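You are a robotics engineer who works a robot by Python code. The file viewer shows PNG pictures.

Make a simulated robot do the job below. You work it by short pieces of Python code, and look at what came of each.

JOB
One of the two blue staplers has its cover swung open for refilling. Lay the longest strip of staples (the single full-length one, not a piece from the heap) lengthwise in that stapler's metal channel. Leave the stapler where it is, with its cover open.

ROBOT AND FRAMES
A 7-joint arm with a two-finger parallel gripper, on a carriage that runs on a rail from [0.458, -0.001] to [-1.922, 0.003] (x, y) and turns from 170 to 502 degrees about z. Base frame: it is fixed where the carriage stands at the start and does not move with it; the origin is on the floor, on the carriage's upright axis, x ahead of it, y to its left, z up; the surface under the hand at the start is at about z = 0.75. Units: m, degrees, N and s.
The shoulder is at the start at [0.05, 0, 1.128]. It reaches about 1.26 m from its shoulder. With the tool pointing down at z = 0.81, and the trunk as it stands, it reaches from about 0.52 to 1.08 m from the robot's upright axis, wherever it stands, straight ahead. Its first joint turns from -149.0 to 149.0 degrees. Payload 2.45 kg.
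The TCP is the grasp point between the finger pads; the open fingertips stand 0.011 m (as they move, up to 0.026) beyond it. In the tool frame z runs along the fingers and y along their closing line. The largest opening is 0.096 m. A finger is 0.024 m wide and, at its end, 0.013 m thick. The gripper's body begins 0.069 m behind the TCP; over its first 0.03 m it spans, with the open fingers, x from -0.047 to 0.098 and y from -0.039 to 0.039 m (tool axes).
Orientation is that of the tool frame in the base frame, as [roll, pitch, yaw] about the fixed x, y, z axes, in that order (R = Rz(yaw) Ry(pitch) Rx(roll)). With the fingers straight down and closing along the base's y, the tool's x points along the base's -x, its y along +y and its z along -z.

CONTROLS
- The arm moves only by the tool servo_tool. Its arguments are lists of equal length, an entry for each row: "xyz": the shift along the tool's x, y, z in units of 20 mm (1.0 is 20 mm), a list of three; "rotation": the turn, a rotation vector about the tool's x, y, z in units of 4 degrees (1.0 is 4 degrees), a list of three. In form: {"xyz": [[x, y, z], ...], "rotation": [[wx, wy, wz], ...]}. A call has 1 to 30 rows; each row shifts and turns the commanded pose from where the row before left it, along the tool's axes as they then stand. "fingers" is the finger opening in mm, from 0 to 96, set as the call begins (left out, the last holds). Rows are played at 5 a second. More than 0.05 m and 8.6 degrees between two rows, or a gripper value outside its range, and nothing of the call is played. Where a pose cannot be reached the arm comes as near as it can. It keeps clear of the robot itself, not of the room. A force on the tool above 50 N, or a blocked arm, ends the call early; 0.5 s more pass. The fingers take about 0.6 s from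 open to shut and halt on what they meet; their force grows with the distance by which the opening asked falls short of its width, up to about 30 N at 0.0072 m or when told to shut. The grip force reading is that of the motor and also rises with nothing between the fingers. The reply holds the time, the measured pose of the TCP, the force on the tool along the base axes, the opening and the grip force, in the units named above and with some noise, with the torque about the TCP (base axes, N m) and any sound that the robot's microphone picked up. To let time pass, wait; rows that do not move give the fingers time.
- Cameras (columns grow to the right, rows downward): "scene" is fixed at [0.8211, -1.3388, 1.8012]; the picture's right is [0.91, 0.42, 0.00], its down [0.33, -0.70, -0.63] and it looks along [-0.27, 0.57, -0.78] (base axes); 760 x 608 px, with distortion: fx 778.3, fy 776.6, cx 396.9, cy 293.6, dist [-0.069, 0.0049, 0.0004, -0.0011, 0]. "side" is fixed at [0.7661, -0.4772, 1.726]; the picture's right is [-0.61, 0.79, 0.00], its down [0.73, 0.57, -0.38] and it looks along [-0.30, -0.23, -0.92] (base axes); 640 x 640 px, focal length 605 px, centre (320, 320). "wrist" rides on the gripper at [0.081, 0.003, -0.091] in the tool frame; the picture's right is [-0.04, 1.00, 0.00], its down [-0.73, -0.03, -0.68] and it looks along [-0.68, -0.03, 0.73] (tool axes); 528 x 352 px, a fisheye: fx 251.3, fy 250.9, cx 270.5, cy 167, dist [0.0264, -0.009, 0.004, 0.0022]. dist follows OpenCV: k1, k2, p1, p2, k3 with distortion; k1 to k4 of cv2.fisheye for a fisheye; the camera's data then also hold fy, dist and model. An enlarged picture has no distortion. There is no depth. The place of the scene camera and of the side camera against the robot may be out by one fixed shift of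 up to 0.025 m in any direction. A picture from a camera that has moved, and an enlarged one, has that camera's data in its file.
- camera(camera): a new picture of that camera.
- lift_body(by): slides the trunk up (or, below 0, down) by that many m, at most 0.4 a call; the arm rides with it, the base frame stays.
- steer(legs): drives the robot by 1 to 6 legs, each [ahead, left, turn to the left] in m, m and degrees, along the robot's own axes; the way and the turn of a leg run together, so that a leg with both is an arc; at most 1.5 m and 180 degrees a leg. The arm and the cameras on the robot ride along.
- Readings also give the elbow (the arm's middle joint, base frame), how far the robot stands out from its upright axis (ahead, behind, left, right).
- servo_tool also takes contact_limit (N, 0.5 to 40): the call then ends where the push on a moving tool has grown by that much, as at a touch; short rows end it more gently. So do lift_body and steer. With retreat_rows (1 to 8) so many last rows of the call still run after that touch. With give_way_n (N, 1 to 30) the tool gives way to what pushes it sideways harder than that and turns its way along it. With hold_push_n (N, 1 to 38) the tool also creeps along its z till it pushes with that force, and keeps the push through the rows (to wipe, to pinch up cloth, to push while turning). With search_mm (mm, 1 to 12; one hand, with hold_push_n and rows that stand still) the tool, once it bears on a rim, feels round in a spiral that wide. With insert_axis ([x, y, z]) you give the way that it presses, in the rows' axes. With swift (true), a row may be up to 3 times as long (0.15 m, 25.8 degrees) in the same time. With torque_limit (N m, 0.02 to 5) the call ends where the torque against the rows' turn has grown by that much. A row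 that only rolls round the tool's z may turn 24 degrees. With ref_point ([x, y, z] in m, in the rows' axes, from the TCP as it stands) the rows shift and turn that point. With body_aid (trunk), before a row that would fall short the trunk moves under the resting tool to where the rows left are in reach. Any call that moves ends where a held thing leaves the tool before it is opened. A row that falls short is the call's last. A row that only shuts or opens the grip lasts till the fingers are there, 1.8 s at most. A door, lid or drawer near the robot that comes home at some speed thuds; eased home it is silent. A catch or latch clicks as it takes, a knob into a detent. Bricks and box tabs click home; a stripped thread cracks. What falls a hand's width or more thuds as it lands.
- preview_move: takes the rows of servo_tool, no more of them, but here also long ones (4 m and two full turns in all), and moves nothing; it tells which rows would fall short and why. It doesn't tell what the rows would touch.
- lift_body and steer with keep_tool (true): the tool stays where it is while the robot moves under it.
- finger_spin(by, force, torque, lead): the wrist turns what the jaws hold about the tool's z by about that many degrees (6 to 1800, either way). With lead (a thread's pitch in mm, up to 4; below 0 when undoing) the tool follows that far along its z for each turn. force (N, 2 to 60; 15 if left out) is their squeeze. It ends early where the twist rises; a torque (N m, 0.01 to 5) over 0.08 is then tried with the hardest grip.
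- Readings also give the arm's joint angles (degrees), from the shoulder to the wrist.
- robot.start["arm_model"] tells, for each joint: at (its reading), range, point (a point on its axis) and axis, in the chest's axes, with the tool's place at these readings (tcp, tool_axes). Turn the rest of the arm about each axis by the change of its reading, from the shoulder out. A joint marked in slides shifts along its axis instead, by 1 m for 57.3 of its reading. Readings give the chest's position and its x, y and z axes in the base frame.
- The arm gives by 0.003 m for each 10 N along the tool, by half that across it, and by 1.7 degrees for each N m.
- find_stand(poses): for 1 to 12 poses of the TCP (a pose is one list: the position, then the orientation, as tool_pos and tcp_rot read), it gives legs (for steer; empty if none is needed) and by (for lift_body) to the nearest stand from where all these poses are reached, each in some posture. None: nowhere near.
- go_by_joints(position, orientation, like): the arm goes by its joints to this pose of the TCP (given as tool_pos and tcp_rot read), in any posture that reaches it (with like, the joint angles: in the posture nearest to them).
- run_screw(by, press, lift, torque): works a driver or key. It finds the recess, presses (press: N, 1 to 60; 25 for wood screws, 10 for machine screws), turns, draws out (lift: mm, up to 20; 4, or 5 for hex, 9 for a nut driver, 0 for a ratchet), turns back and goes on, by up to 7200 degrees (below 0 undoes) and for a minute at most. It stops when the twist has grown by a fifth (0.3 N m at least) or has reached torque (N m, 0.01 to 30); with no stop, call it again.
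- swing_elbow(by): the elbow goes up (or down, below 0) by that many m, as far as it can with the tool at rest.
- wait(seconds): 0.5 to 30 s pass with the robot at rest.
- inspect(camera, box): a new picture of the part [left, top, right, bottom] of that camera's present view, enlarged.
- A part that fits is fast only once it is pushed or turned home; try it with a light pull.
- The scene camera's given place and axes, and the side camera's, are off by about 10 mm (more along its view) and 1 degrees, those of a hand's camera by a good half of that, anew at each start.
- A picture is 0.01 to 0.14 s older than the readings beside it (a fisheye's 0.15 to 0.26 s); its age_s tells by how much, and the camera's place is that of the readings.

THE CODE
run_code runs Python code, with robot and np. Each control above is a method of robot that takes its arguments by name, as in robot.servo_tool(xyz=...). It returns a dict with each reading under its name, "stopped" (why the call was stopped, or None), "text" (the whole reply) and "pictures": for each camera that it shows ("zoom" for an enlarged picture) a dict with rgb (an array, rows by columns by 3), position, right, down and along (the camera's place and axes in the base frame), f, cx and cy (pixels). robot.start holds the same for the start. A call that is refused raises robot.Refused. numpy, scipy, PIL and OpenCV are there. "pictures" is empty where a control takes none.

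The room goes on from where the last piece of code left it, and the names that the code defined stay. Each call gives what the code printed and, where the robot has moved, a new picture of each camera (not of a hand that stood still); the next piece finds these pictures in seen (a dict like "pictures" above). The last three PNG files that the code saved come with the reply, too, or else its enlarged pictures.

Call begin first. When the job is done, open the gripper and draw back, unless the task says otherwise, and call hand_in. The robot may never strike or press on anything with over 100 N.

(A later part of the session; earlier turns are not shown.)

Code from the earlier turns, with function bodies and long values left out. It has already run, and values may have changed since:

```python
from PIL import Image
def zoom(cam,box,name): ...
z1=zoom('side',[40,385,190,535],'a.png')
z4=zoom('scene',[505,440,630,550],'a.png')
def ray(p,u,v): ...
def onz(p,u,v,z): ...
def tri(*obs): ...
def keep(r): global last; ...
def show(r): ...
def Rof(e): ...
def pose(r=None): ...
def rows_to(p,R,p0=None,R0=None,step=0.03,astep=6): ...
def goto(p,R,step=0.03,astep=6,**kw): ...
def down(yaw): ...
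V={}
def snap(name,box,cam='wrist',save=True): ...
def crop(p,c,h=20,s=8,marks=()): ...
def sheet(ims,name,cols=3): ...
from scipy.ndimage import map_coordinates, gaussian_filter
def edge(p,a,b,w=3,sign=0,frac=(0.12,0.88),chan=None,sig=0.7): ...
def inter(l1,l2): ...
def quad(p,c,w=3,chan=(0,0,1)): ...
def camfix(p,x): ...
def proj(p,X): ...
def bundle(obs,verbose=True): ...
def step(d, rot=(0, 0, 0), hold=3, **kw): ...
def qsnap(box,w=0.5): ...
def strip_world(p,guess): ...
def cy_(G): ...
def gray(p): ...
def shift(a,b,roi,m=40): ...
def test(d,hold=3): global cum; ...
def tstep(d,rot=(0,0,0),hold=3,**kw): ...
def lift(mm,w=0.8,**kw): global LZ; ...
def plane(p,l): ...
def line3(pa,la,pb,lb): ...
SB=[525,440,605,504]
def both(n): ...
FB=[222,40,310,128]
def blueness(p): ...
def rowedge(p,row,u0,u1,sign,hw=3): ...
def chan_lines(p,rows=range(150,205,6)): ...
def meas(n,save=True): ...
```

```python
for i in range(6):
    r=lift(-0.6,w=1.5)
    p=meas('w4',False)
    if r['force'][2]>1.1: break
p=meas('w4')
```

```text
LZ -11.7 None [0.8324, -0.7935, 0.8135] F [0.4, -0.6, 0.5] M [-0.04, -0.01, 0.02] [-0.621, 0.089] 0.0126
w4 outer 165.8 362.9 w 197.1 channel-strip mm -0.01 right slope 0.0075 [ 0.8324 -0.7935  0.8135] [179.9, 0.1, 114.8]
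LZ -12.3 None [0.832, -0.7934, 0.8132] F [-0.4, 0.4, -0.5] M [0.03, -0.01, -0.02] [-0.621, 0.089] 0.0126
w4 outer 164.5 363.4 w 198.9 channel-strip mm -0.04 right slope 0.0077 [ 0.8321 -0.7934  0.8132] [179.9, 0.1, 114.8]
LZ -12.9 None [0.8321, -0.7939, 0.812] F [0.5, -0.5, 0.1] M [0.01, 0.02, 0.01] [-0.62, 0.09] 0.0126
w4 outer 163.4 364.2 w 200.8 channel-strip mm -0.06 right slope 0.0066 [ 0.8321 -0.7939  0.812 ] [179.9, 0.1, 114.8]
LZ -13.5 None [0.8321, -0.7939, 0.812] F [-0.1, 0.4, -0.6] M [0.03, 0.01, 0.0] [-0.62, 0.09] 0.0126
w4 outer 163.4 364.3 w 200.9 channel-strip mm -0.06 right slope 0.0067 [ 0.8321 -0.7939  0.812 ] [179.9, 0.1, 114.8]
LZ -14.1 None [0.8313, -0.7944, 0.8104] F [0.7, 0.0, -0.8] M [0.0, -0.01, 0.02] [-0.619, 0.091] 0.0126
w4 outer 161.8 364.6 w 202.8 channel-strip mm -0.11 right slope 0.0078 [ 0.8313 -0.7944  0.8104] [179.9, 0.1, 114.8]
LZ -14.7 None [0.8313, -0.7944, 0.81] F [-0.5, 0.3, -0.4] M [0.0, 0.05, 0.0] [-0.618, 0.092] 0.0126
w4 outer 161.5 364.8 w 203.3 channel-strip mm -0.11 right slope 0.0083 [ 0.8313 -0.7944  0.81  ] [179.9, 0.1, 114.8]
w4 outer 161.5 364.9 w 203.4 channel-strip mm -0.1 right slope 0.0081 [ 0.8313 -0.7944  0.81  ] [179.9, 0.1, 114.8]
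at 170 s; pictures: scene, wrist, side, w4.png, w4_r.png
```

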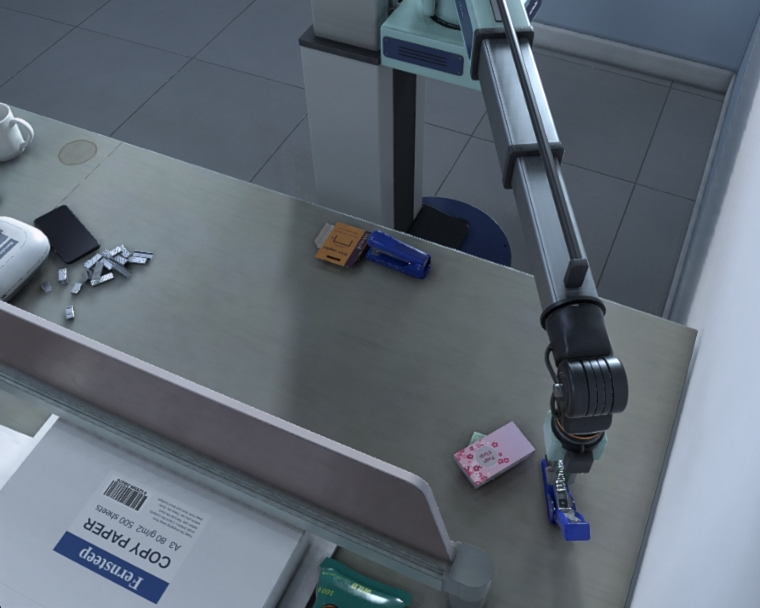

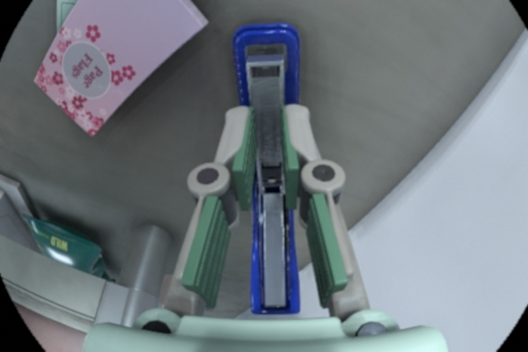

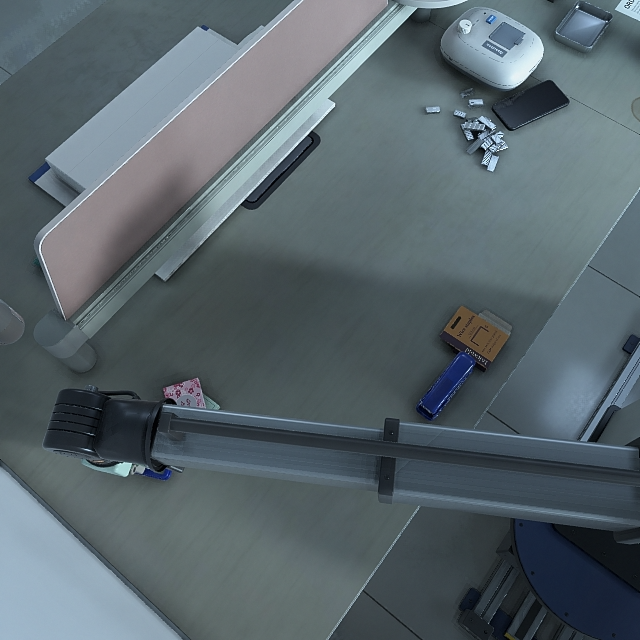

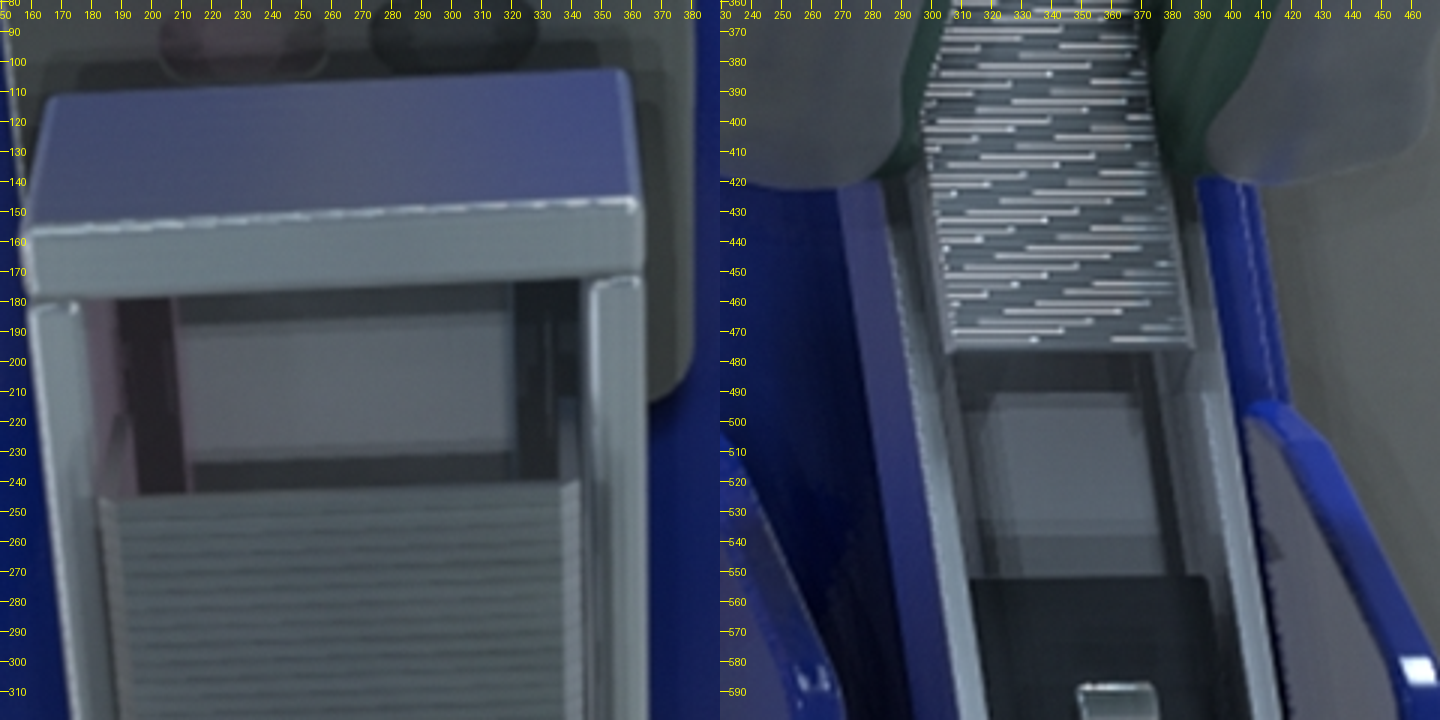

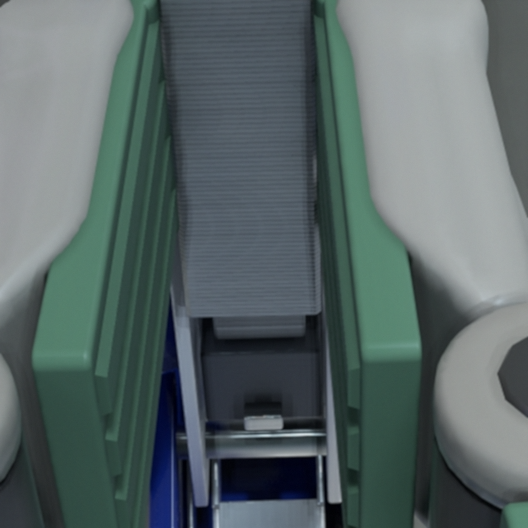

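```python
for i in range(3):
    r=lift(-0.7,w=2)
    p=meas('w5',False)
    if r['force'][2]>1.0: break
p=meas('w5')
```

```text
LZ -15.4 None [0.8334, -0.7947, 0.8111] F [0.7, 0.0, 3.0] M [0.01, -0.04, -0.01] [-0.618, 0.092] 0.0126
w5 outer 163.6 367.2 w 203.6 channel-strip mm 0.08 right slope 0.006 [ 0.8332 -0.7948  0.8113] [179.8, 0.1, 114.8]
w5 outer 163.5 367.1 w 203.5 channel-strip mm 0.07 right slope 0.0059 [ 0.8332 -0.7948  0.8113] [179.8, 0.1, 114.8]
at 173 s; pictures: scene, wrist, side, w5.png, w5_r.png
```

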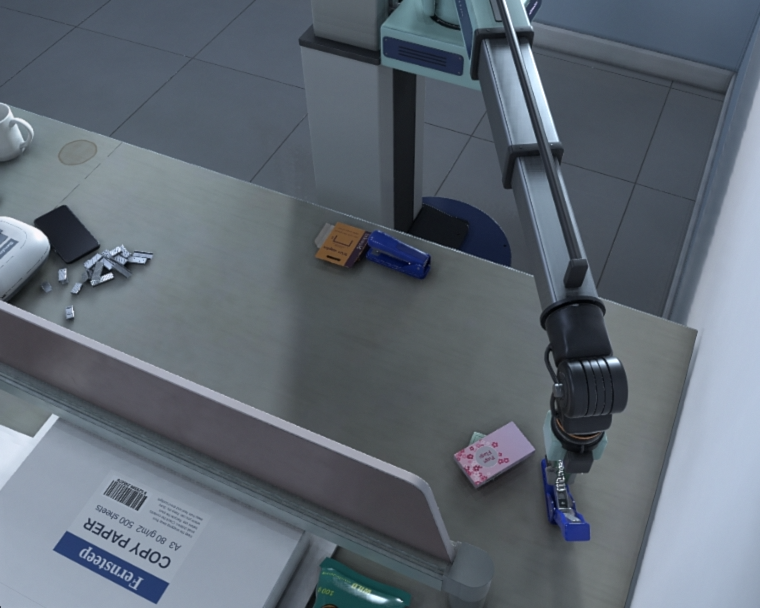

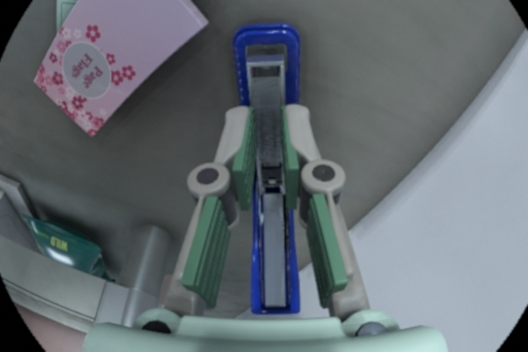

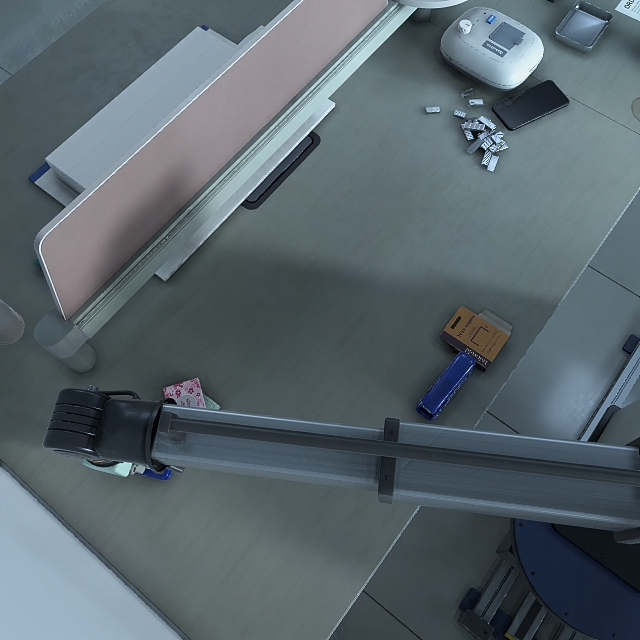

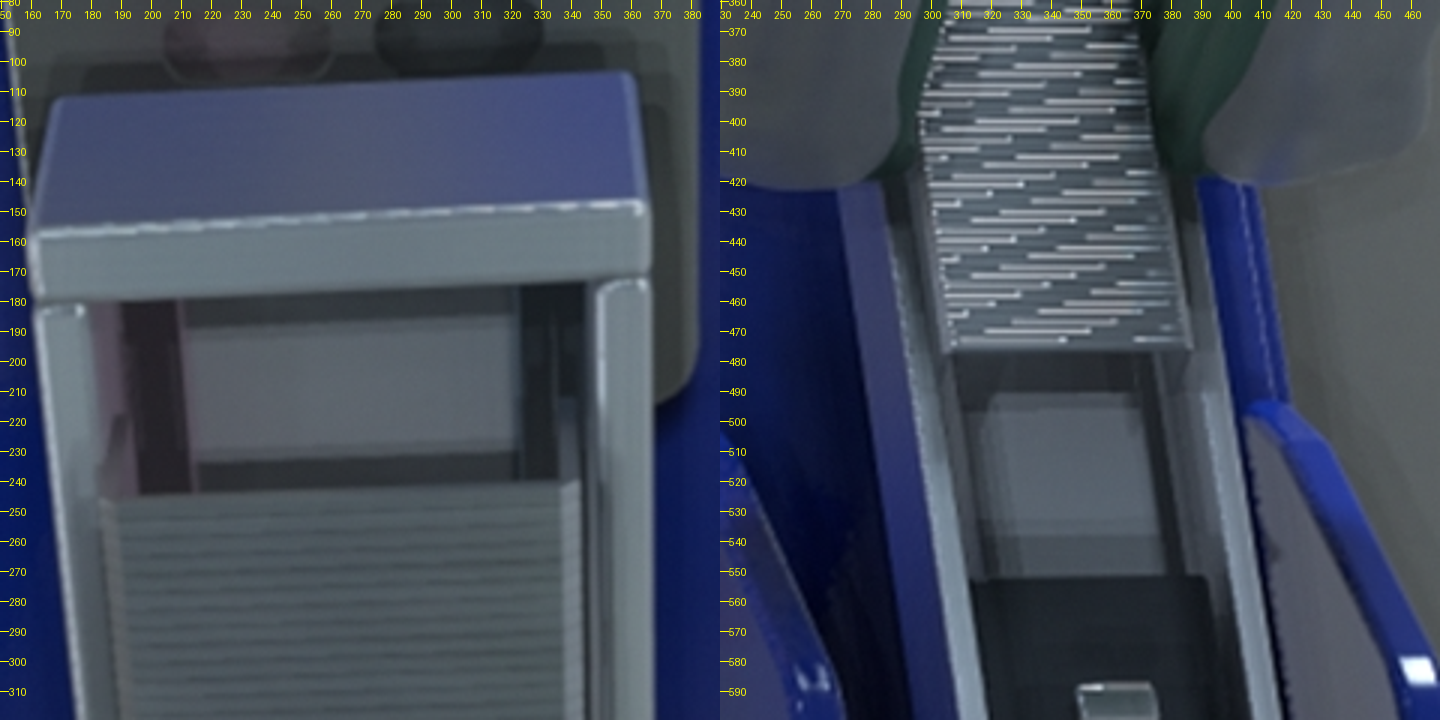

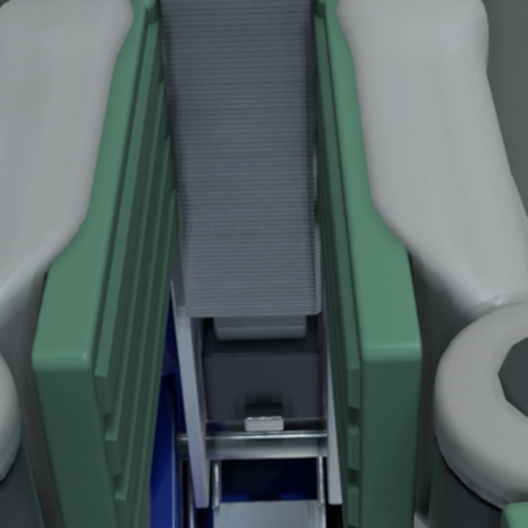

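```python
lift(1.1,w=1)
meas('w6',False)
r=tstep([0,0,0],hold=7,fingers=17);print(r['text'])
p=meas('w7')
```

```text
LZ -14.3 None [0.8332, -0.7948, 0.8114] F [-0.1, -1.0, 0.4] M [0.03, -0.03, -0.02] [-0.619, 0.091] 0.0126
w6 outer 163.4 366.8 w 203.4 channel-strip mm 0.05 right slope 0.0047 [ 0.8332 -0.7948  0.8114] [179.9, 0.1, 114.8]
time: 177.0
tool_pos: [0.8332, -0.7948, 0.8114]
tcp_rot: [179.9, 0.1, 114.8]
force: [0.1, 0.1, -0.2]
mean force: [0.04, 0.05, 0.14]
moment: [0.04, 0.02, -0.01]
grip_width: 0.0169
finger_force: 0.1
joint angles: [59.9, 84.6, 13.2, 13.2, 0.1, -84.5, 5.4]
elbow: [0.781, -0.7102, 1.0358]
joints allow a turn about the tool's z of: [160.0, -170.0]
trunk travel left (down, up): [-0.619, 0.091]
robot x, y, heading: [0.3202, 0.0006, 0.0]
stands out: [0.561, 2.453, 0.27, 0.845]
chest position: [0.3205, -0.0019, 1.1129]
chest axes: [[1.0, 0.0016, 0.0], [-0.0016, 1.0, 0.0], [0.0, 0.0, 1.0]]
w7 outer 163.7 367.1 w 203.3 channel-strip mm 0.07 right slope 0.0059 [ 0.8332 -0.7948  0.8114] [179.9, 0.1, 114.8]
at 178 s; pictures: scene, wrist, side, w7.png, w7_r.png
```

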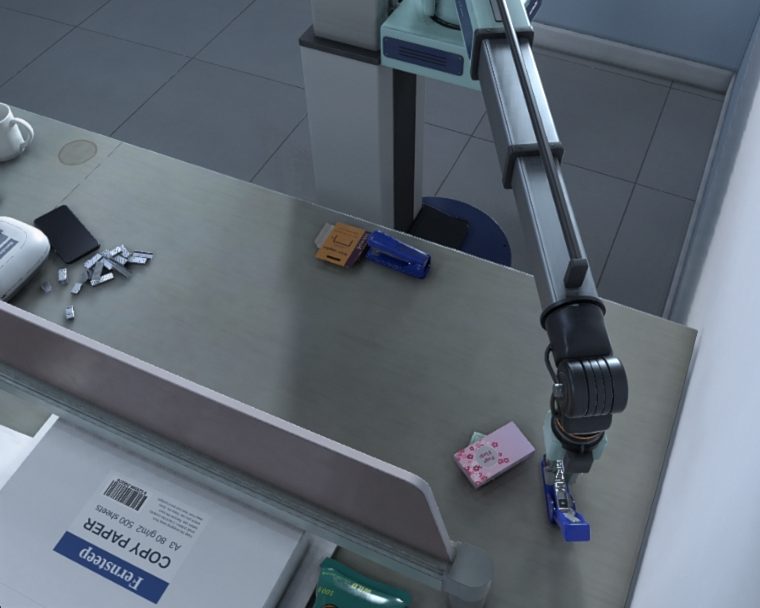

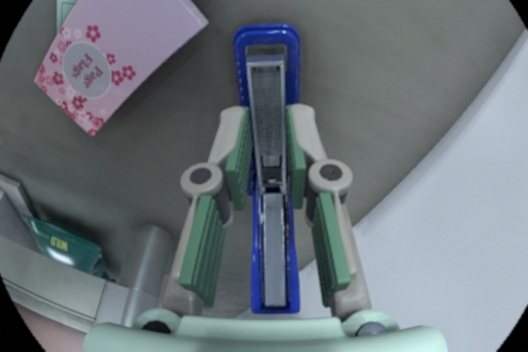

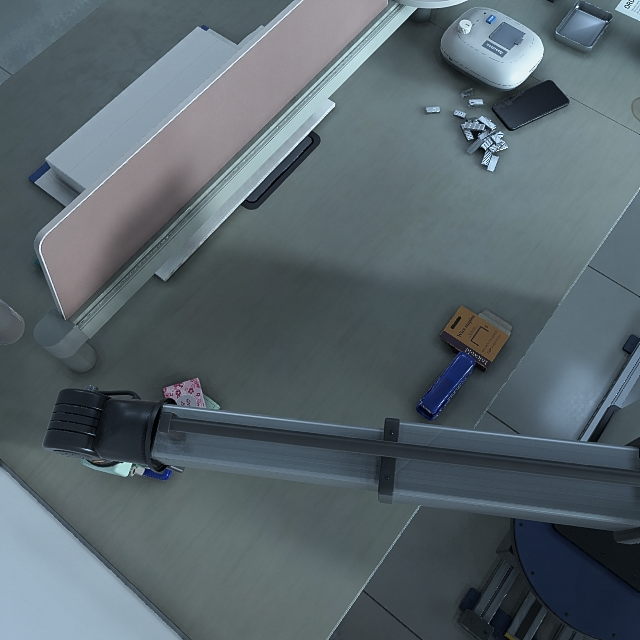

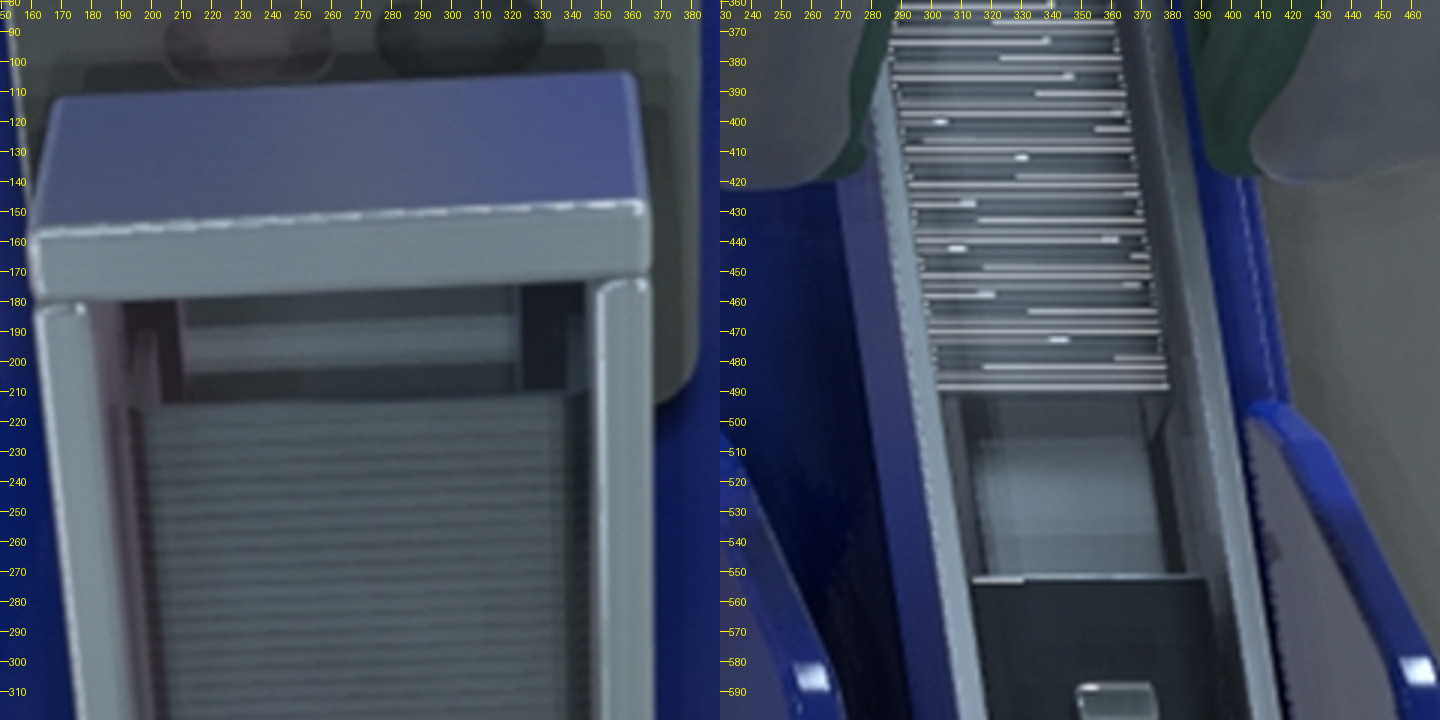

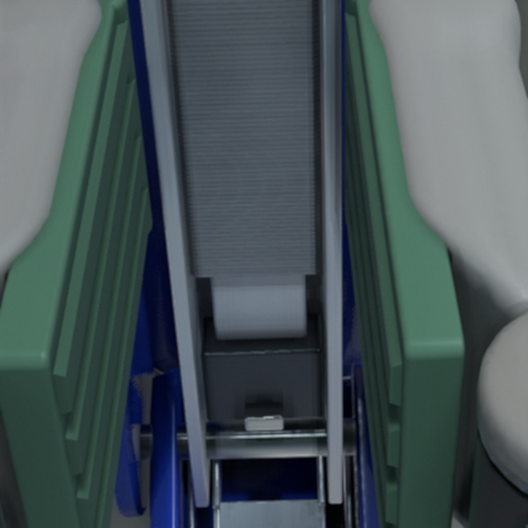

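```python
lift(14.3)
show(tstep([0,0,-30]))
show(tstep([0,0,-20],fingers=60))
goto([0.80,-0.785,0.88],down(160))
p=snap('f1',[200,40,340,180])
goto([0.78,-0.76,0.96],down(160))
goto([0.55,-0.62,0.97],down(170),fingers=96)
keep(robot.wait(seconds=2))
za=zoom('side',[40,385,190,535],'a.png')
zb=zoom('scene',[505,440,630,550],'b.png')
print('base shift px',shift(gray(z1),gray(za),(520,290,590,410)),'cover shift px',shift(gray(z1),gray(za),(45,165,160,290)))
print('base shift px',shift(gray(z4),gray(zb),(222,90,275,280)),'cover shift px',shift(gray(z4),gray(zb),(350,440,515,560)))
```

```text
LZ 0.0 None [0.8323, -0.7947, 0.8253] F [0.5, 0.1, -0.1] M [-0.01, 0.01, 0.03] [-0.633, 0.077] 0.0169
{'stopped': None, 'time': 180.0, 'tool_pos': [0.8326, -0.7936, 0.8557], 'tcp_rot': [179.9, 0.1, 114.8], 'force': [1.4, -0.1, -0.2], 'moment': [0.02, 0.03, 0.02], 'grip_width': 0.0169, 'finger_force': 0.3}
{'stopped': None, 'time': 180.9, 'tool_pos': [0.8316, -0.7941, 0.8756], 'tcp_rot': [179.9, 0.1, 114.8], 'force': [0.0, -0.1, 0.6], 'moment': [0.04, 0.03, -0.01], 'grip_width': 0.0596, 'finger_force': 0.0}
{'stopped': None, 'time': 183.1, 'tool_pos': [0.8001, -0.7849, 0.8805], 'tcp_rot': [179.9, 0.1, 160.2], 'force': [-0.2, -1.1, -0.2], 'moment': [0.0, -0.02, -0.01], 'grip_width': 0.0596, 'finger_force': 0.0}
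f1 (528, 528, 3) {'position': array([ 0.7246, -0.7554,  0.97  ]), 'right': array([0.3757, 0.9267, 0.0032]), 'down': array([ 0.6792, -0.2776,  0.6794]), 'along': array([ 0.6305, -0.2531, -0.7337]), 'f': 848.0, 'cx': 265.7, 'cy': 481.3, 'age_s': 0.193, 'tool_pos': array([ 0.8003, -0.7849,  0.8806]), 'tcp_rot': [179.9, 0.1, 160.2], 'grip': 0.0596}
{'stopped': None, 'time': 184.7, 'tool_pos': [0.7808, -0.7602, 0.9594], 'tcp_rot': [179.9, 0.1, 160.2], 'force': [1.3, 0.4, -0.2], 'moment': [0.0, 0.0, 0.01], 'grip_width': 0.0596, 'finger_force': 0.0}
{'stopped': None, 'time': 187.3, 'tool_pos': [0.5512, -0.6168, 0.9687], 'tcp_rot': [-179.7, -0.2, 169.9], 'force': [0.6, 0.6, 0.1], 'moment': [-0.02, -0.02, 0.02], 'grip_width': 0.0955, 'finger_force': 0.0}
a.png (640, 640, 3) {'position': array([ 0.7661, -0.4772,  1.726 ]), 'right': array([-0.6121,  0.7908,  0.    ]), 'down': array([ 0.7306,  0.5656, -0.3824]), 'along': array([-0.3024, -0.2341, -0.924 ]), 'f': 2579.9, 'cx': 1194.7, 'cy': -277.3, 'age_s': 0.02}
b.png (607, 760, 3) {'position': array([ 0.8211, -1.3388,  1.8012]), 'right': array([0.9057, 0.4239, 0.    ]), 'down': array([ 0.329 , -0.703 , -0.6305]), 'along': array([-0.2673,  0.5711, -0.7762]), 'f': 4166.6, 'cx': -544.4, 'cy': -788.6, 'age_s': 0.018}
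base shift px [0.0956 0.1176] cover shift px [-1.9277 -0.6214]
base shift px [-0.0611 -0.058 ] cover shift px [-0.5003  5.1247]
at 189 s; pictures: scene, wrist, side, f1.png, a.png, b.png
```

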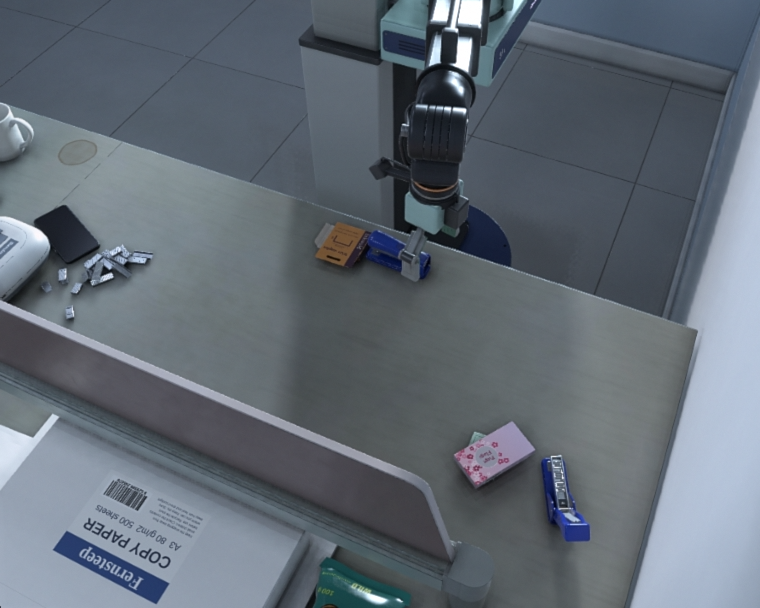

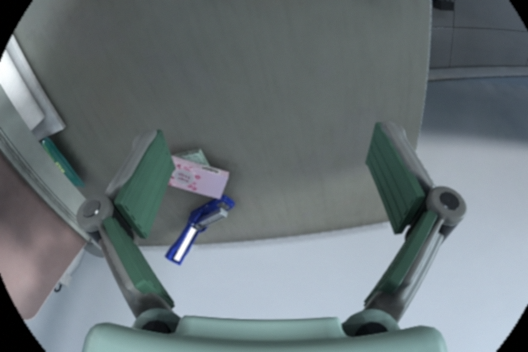

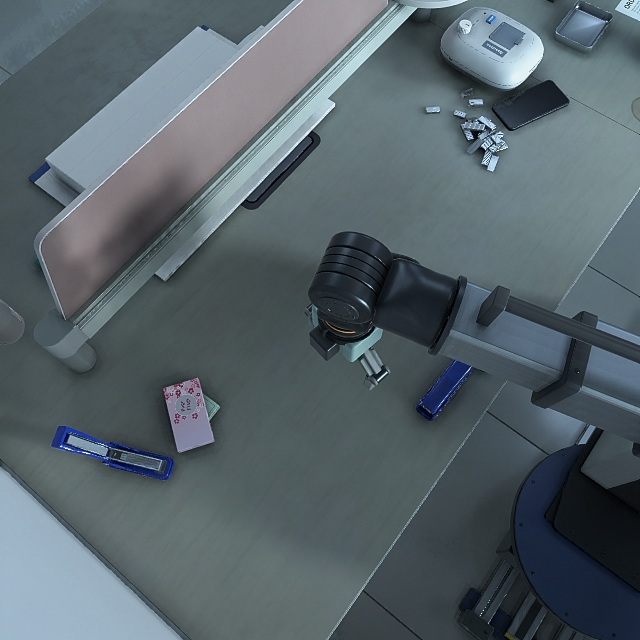

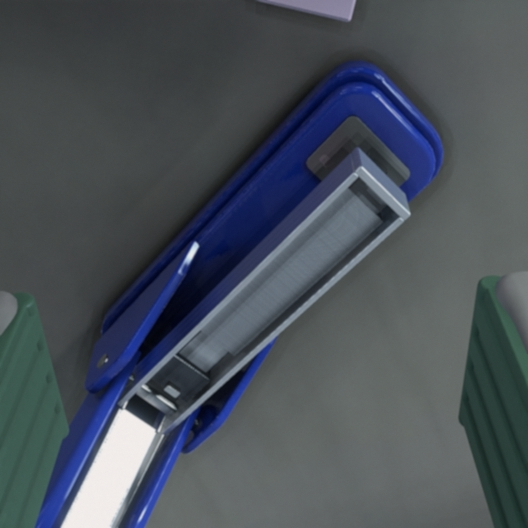

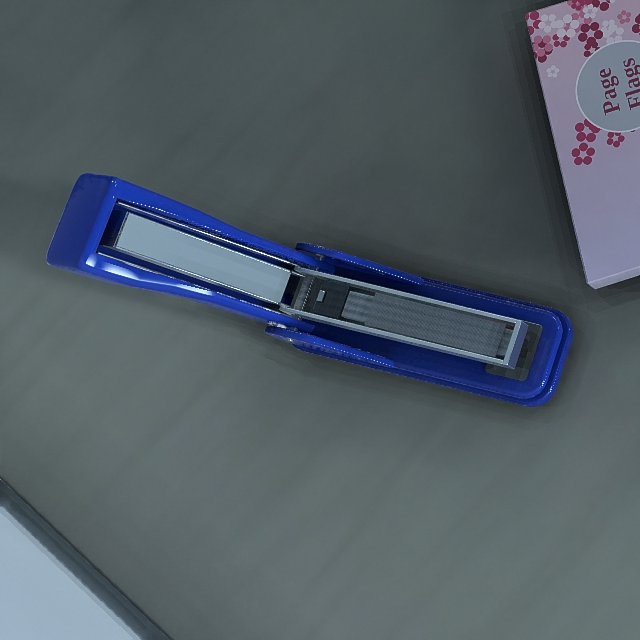

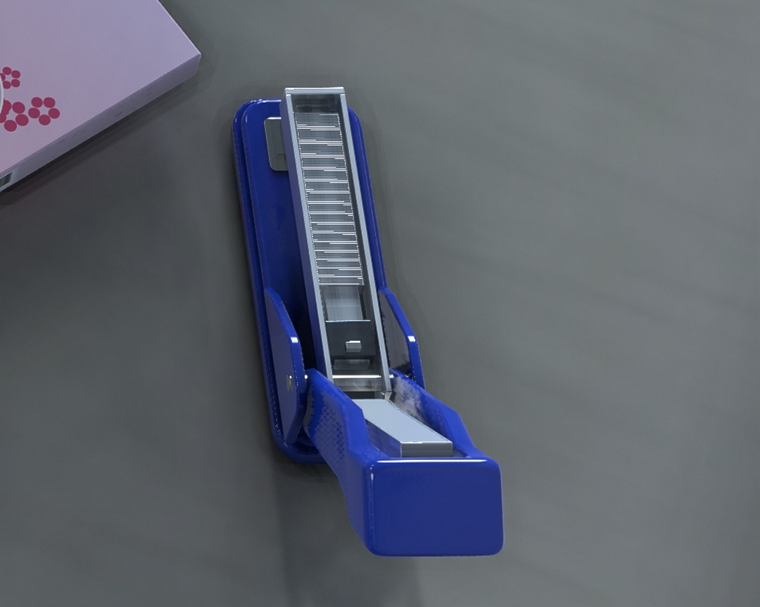

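Request:
hand_in()

```text
Handed in.
```

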